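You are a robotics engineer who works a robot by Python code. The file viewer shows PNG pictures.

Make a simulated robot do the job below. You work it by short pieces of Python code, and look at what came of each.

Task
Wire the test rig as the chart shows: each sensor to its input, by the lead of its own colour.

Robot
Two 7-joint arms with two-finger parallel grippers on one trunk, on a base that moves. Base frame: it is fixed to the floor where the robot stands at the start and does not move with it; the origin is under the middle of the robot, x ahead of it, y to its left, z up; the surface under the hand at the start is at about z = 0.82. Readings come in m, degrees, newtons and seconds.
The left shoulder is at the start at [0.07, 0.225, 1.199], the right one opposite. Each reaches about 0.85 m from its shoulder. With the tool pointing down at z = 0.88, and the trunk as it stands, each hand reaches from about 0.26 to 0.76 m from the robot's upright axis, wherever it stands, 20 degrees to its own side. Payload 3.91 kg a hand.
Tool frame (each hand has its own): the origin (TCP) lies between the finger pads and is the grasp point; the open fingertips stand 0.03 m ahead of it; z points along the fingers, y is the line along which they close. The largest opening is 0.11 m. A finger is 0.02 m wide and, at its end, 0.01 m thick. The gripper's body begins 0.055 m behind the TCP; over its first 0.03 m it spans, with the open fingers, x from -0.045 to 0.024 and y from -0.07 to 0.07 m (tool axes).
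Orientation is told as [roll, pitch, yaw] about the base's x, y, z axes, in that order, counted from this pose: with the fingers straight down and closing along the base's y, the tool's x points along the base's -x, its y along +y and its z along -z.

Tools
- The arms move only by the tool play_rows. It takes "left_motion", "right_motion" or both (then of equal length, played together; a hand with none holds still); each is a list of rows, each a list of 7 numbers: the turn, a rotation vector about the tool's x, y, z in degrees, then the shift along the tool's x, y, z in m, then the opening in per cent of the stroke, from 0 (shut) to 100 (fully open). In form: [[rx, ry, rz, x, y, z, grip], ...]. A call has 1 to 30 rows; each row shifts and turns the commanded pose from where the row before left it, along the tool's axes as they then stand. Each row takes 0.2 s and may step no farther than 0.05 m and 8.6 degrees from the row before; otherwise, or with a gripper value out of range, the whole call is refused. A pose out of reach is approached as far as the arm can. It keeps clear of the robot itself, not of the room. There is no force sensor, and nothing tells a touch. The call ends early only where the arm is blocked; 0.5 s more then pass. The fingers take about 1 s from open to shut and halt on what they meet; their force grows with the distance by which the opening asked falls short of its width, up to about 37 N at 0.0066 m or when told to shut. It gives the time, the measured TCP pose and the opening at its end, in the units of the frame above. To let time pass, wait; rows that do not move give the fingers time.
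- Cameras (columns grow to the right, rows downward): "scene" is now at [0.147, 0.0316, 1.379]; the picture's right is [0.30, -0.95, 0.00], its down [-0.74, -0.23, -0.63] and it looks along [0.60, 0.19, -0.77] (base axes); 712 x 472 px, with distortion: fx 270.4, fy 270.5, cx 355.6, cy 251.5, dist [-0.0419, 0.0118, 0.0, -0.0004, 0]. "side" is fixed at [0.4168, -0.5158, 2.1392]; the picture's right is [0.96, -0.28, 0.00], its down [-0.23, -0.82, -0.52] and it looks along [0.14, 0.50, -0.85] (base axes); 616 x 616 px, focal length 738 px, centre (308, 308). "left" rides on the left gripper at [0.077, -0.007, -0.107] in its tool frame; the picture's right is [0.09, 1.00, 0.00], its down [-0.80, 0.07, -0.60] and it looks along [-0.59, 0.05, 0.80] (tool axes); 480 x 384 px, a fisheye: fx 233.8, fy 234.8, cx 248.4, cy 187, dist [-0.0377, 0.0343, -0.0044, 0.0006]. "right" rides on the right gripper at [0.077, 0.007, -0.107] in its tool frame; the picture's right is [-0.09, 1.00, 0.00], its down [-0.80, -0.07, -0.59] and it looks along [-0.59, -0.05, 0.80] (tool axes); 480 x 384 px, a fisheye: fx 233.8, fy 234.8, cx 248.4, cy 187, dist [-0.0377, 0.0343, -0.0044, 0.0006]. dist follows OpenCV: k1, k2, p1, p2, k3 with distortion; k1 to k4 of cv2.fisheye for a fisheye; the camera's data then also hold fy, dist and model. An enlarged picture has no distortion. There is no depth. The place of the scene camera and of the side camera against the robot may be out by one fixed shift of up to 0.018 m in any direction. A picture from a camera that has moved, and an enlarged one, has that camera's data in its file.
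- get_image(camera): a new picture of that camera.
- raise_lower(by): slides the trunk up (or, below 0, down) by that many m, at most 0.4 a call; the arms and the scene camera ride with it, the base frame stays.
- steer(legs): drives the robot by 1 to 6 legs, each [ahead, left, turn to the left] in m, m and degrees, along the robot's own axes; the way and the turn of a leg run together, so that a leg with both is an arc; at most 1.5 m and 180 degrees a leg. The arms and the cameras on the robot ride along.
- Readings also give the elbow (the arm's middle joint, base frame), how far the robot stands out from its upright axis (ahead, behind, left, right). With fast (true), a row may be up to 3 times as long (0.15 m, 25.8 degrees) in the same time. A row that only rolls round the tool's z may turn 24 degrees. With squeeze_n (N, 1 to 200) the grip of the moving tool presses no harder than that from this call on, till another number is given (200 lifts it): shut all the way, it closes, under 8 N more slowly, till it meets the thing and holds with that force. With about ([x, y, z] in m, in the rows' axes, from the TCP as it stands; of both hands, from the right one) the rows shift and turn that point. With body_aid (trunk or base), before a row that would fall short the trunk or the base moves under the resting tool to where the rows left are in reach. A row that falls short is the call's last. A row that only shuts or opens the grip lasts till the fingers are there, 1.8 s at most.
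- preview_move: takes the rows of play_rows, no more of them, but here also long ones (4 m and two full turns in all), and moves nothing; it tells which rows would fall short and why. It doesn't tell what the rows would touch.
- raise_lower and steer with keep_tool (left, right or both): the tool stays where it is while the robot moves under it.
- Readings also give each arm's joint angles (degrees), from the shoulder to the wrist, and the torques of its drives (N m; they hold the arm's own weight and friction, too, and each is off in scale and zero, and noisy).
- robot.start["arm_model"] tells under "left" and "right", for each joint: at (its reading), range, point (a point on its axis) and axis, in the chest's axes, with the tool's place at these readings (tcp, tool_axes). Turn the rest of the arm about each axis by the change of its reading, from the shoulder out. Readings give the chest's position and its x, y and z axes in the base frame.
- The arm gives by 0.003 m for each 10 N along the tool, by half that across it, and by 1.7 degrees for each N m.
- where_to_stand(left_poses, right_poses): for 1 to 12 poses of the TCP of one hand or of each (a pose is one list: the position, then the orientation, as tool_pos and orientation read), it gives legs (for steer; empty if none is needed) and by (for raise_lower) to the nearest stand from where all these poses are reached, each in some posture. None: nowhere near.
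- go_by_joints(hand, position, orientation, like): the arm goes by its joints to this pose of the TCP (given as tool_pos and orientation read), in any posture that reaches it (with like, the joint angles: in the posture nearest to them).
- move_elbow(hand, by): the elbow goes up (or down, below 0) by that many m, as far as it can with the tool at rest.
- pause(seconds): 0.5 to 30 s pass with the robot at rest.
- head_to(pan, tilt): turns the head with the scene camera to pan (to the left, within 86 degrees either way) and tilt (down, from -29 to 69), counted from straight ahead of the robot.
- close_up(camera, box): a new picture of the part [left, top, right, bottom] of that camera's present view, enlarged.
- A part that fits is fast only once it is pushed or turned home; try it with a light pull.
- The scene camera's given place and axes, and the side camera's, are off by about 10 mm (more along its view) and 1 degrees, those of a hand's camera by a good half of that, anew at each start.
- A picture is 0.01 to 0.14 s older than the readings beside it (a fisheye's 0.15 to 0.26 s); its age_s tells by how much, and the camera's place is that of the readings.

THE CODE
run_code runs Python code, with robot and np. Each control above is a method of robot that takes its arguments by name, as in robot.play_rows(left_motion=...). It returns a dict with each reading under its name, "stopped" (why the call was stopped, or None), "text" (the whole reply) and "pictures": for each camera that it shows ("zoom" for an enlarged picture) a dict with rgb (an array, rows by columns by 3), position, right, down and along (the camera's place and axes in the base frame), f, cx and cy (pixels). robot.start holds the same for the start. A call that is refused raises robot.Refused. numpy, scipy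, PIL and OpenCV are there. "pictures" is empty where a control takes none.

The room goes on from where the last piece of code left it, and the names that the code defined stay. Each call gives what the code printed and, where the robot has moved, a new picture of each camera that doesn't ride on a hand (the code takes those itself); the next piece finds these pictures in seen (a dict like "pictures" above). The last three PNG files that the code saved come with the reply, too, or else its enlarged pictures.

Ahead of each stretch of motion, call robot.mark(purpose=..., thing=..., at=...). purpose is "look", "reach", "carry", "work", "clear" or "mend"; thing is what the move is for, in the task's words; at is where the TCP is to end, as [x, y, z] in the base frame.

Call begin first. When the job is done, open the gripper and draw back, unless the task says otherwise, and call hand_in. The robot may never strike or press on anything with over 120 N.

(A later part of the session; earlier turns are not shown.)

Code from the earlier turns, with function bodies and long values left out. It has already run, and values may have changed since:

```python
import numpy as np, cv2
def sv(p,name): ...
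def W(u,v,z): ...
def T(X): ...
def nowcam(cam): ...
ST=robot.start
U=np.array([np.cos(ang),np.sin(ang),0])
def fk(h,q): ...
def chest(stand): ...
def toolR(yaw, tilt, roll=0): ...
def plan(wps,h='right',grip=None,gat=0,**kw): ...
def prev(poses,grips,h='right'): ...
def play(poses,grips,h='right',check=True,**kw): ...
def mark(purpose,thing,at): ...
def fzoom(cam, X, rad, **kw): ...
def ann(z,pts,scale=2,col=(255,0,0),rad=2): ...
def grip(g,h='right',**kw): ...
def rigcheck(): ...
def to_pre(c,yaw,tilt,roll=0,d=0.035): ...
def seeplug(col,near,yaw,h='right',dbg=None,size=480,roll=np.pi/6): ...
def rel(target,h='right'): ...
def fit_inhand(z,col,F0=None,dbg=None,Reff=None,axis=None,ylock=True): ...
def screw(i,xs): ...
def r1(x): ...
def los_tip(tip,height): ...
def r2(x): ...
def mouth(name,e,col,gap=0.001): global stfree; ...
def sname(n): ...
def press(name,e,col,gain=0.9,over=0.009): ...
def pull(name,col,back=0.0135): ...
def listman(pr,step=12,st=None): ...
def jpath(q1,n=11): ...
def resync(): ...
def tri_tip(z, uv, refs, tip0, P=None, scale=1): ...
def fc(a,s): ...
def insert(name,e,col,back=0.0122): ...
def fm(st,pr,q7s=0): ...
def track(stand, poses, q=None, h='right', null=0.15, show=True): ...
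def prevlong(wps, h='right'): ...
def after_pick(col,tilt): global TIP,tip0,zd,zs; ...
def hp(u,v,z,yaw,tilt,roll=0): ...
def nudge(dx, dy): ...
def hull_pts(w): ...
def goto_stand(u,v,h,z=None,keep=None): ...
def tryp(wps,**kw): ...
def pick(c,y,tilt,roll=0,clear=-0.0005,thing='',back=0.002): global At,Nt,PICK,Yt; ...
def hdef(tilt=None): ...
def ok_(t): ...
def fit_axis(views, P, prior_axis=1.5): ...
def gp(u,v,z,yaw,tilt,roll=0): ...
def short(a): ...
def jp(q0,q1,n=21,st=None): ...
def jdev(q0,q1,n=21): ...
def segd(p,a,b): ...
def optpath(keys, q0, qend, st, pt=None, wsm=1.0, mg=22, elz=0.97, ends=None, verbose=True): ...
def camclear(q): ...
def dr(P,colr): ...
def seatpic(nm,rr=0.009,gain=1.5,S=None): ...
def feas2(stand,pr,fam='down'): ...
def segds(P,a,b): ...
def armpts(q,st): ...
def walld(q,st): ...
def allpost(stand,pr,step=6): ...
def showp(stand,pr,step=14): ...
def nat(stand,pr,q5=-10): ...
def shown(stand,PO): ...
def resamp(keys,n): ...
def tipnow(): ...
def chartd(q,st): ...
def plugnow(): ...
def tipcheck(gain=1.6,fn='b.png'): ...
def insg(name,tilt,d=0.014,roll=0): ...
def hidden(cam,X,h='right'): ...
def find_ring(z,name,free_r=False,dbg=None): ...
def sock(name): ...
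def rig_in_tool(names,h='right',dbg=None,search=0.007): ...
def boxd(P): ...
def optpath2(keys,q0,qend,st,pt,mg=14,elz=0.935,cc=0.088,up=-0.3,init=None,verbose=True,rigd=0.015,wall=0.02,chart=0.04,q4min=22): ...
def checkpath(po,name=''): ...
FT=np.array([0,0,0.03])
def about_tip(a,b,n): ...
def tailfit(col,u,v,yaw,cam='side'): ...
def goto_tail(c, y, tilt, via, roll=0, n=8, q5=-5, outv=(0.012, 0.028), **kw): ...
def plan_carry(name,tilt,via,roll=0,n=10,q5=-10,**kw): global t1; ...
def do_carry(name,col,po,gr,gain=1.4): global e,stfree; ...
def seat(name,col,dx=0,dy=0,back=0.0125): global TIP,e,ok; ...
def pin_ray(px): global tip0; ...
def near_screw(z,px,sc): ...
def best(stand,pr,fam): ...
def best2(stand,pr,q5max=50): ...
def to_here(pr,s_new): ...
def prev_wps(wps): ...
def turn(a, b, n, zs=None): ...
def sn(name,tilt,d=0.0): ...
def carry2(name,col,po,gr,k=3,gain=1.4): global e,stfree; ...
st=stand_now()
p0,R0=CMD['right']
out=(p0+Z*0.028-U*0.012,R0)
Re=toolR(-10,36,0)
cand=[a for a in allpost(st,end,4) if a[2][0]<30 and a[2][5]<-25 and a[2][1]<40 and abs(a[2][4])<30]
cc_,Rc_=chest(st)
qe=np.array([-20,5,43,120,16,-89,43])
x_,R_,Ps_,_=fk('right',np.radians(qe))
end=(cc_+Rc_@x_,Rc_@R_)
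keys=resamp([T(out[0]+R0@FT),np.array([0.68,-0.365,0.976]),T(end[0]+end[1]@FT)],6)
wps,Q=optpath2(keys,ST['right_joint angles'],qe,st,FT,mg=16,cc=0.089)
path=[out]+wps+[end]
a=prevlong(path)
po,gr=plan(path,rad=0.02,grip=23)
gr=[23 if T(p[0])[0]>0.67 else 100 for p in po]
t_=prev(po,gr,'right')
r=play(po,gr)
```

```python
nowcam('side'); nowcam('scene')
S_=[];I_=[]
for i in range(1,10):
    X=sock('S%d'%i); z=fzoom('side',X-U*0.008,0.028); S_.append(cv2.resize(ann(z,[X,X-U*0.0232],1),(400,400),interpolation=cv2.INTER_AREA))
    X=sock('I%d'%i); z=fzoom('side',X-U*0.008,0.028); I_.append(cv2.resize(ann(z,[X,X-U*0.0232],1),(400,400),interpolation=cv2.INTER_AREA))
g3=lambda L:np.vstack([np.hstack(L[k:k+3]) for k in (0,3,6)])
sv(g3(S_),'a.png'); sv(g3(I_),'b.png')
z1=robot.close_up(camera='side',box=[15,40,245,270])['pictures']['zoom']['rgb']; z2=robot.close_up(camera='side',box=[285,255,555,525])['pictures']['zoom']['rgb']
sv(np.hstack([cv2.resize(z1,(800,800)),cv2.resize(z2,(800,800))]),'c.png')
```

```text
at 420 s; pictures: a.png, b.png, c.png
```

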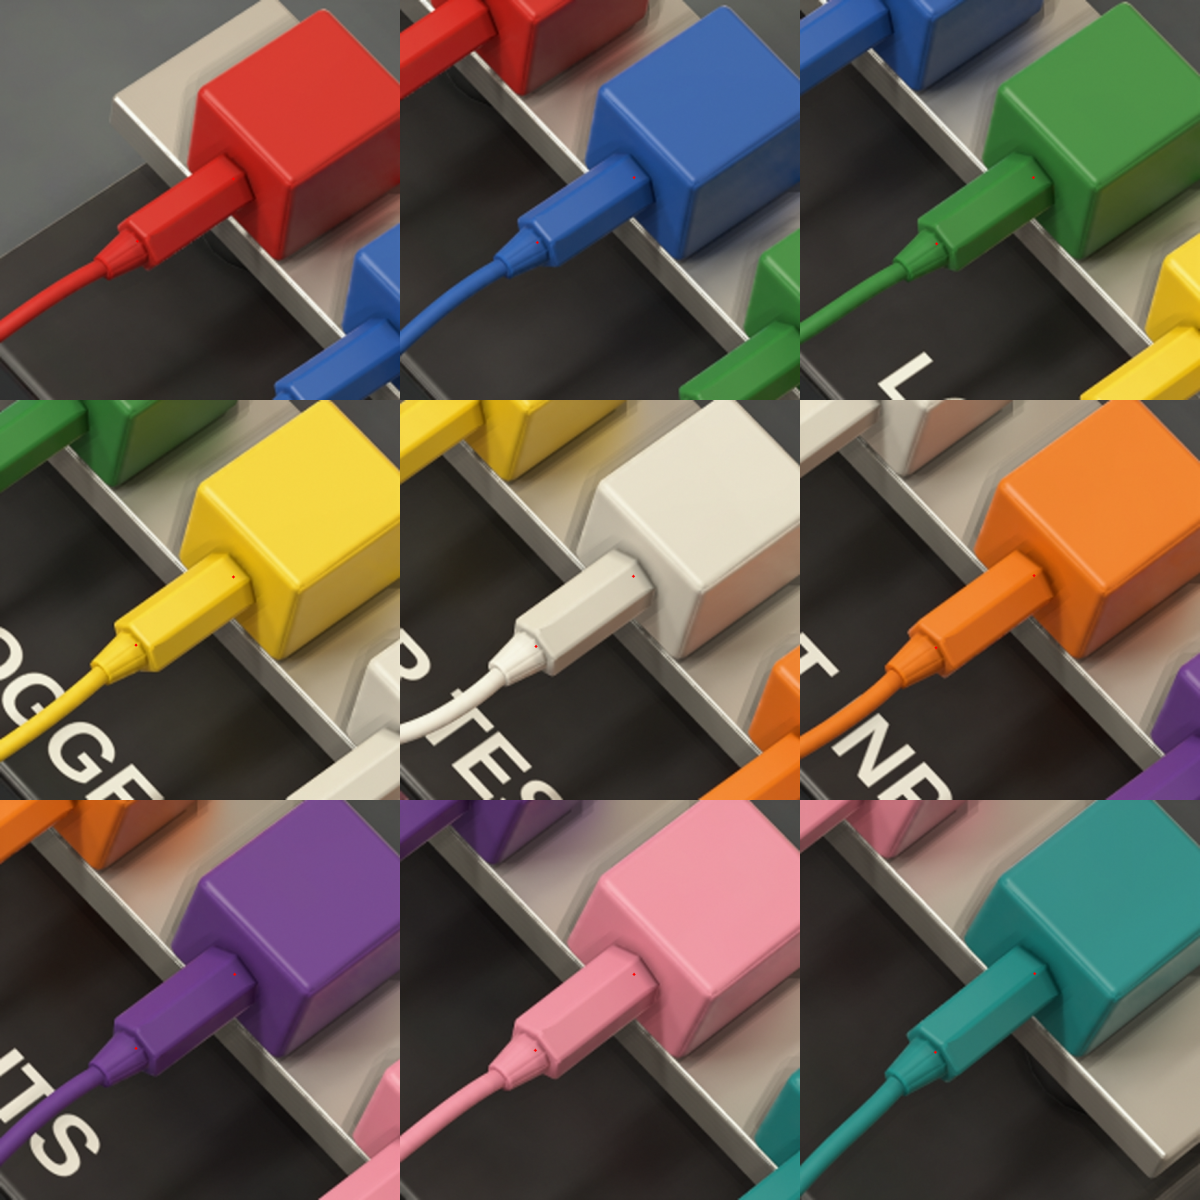

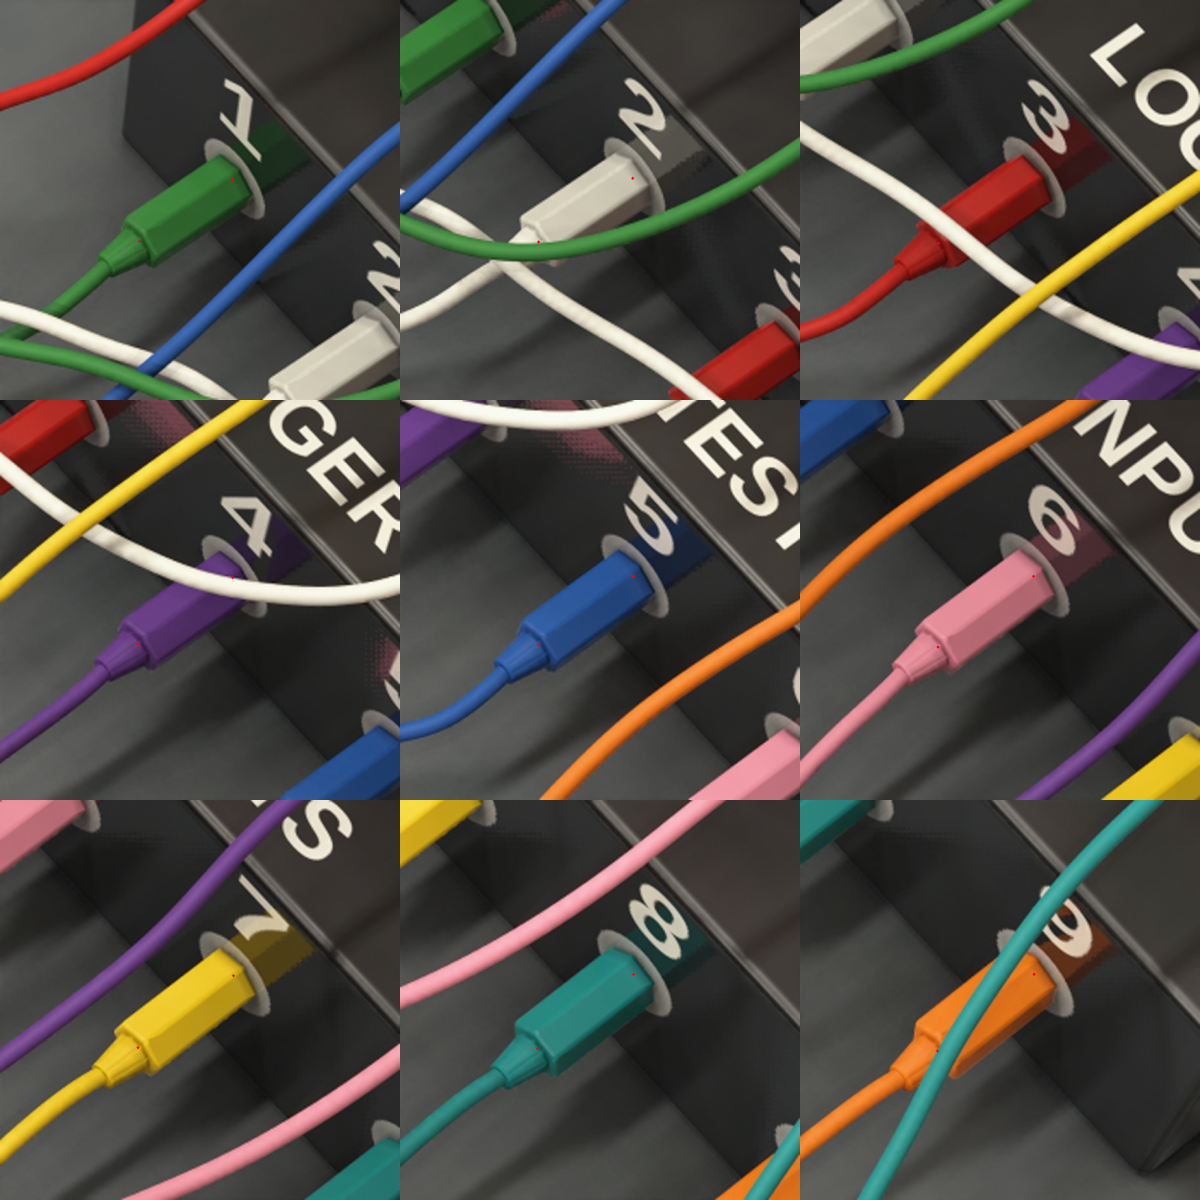

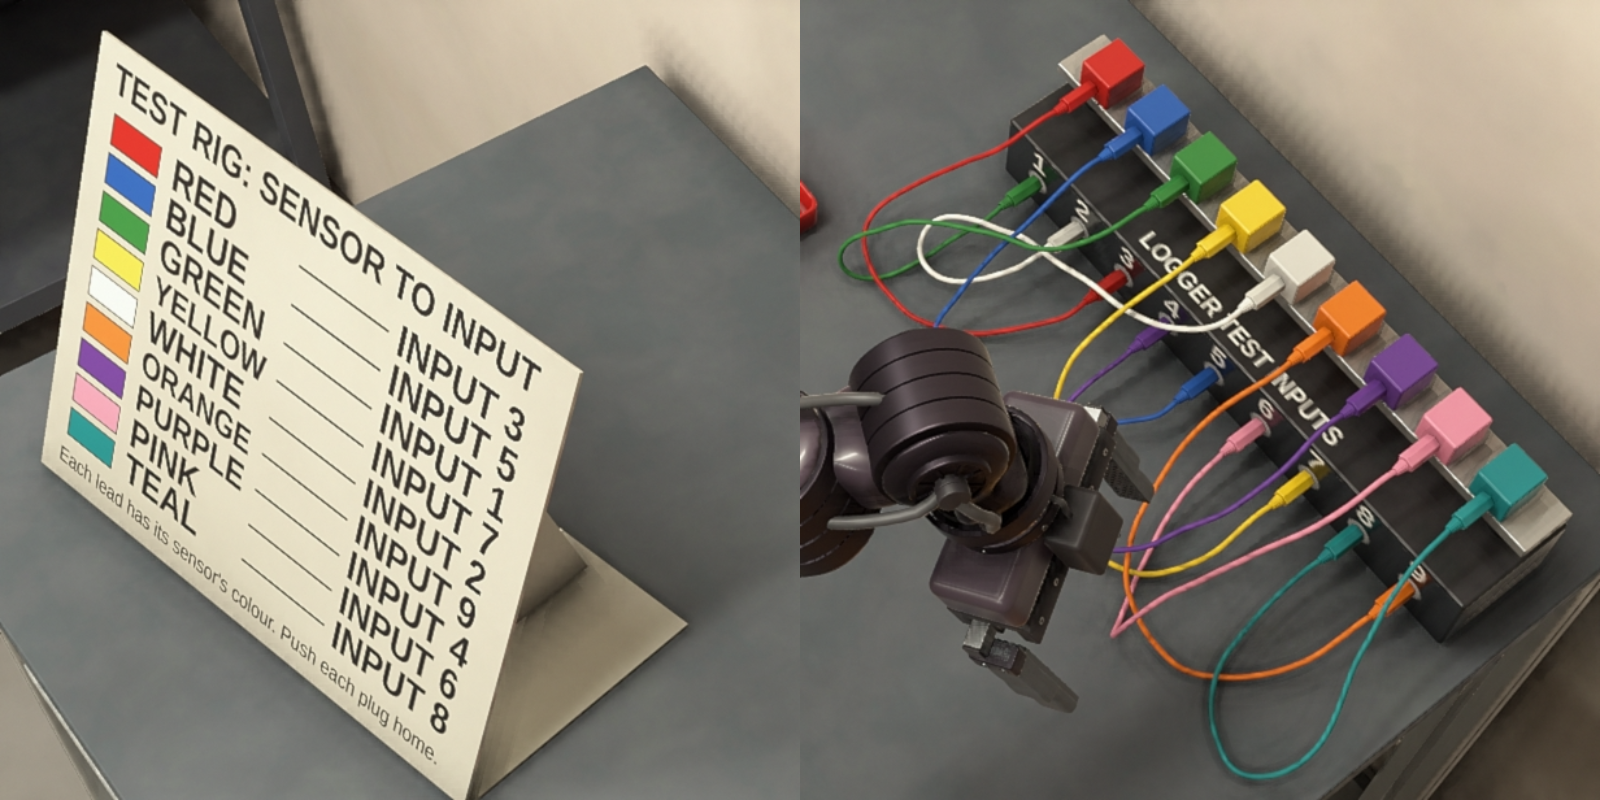

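```python
a0=robot.start['pictures']['side']['rgb']; a1=robot.get_image(camera='side')['pictures']['side']['rgb']
sv(np.hstack([a0,a1,(a0.astype(float)*0.5+a1*0.5).astype(np.uint8)]),'a.png')
print({k:ST[k] for k in ST if 'grip' in k or 'tool_pos' in k})
```

```text
{'left_tool_pos': [-0.1341, 0.4317, 1.4037], 'left_grip_width': 0.11, 'right_tool_pos': [0.6394, -0.1505, 1.0395], 'right_grip_width': 0.1098}
at 420 s; pictures: a.png
```

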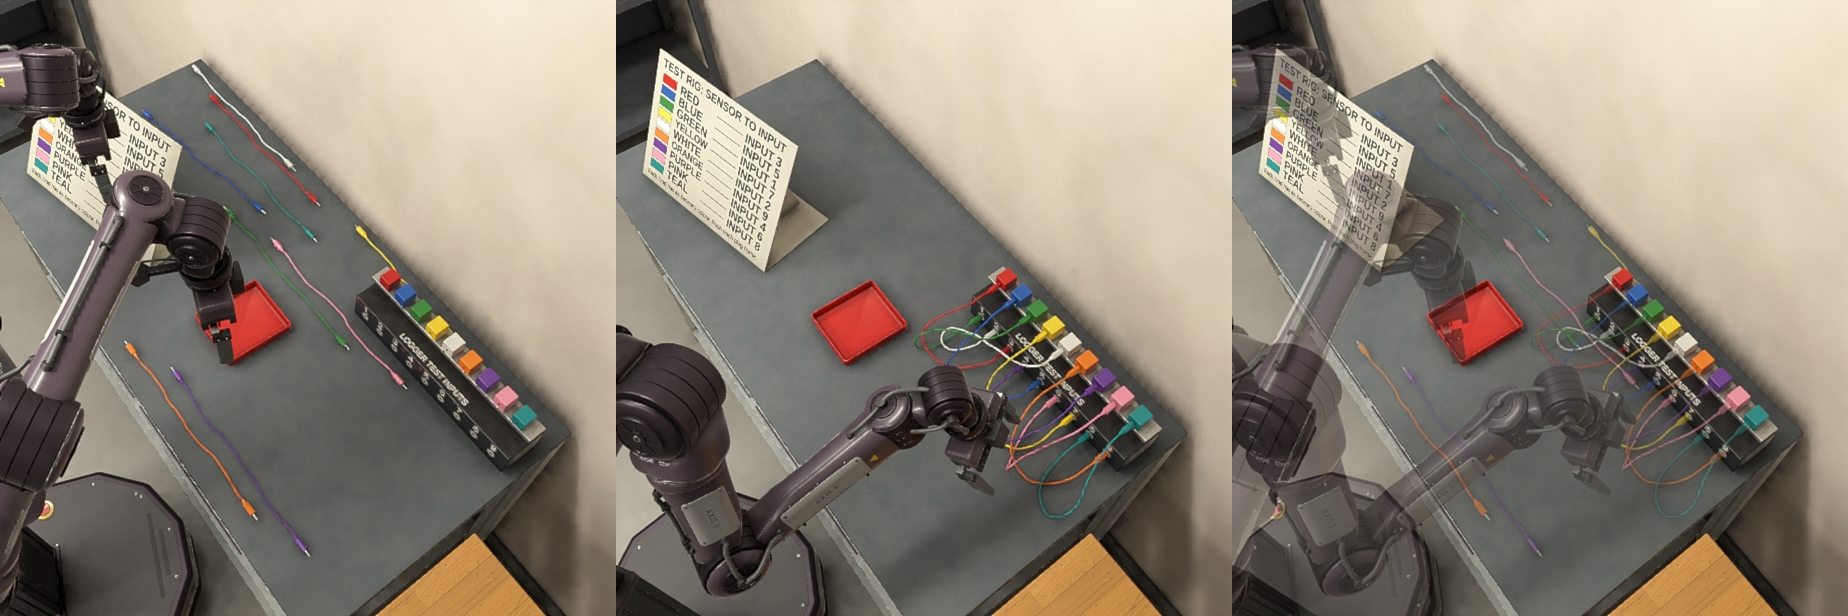

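Request:
hand_in()

```text
Handed in.
```

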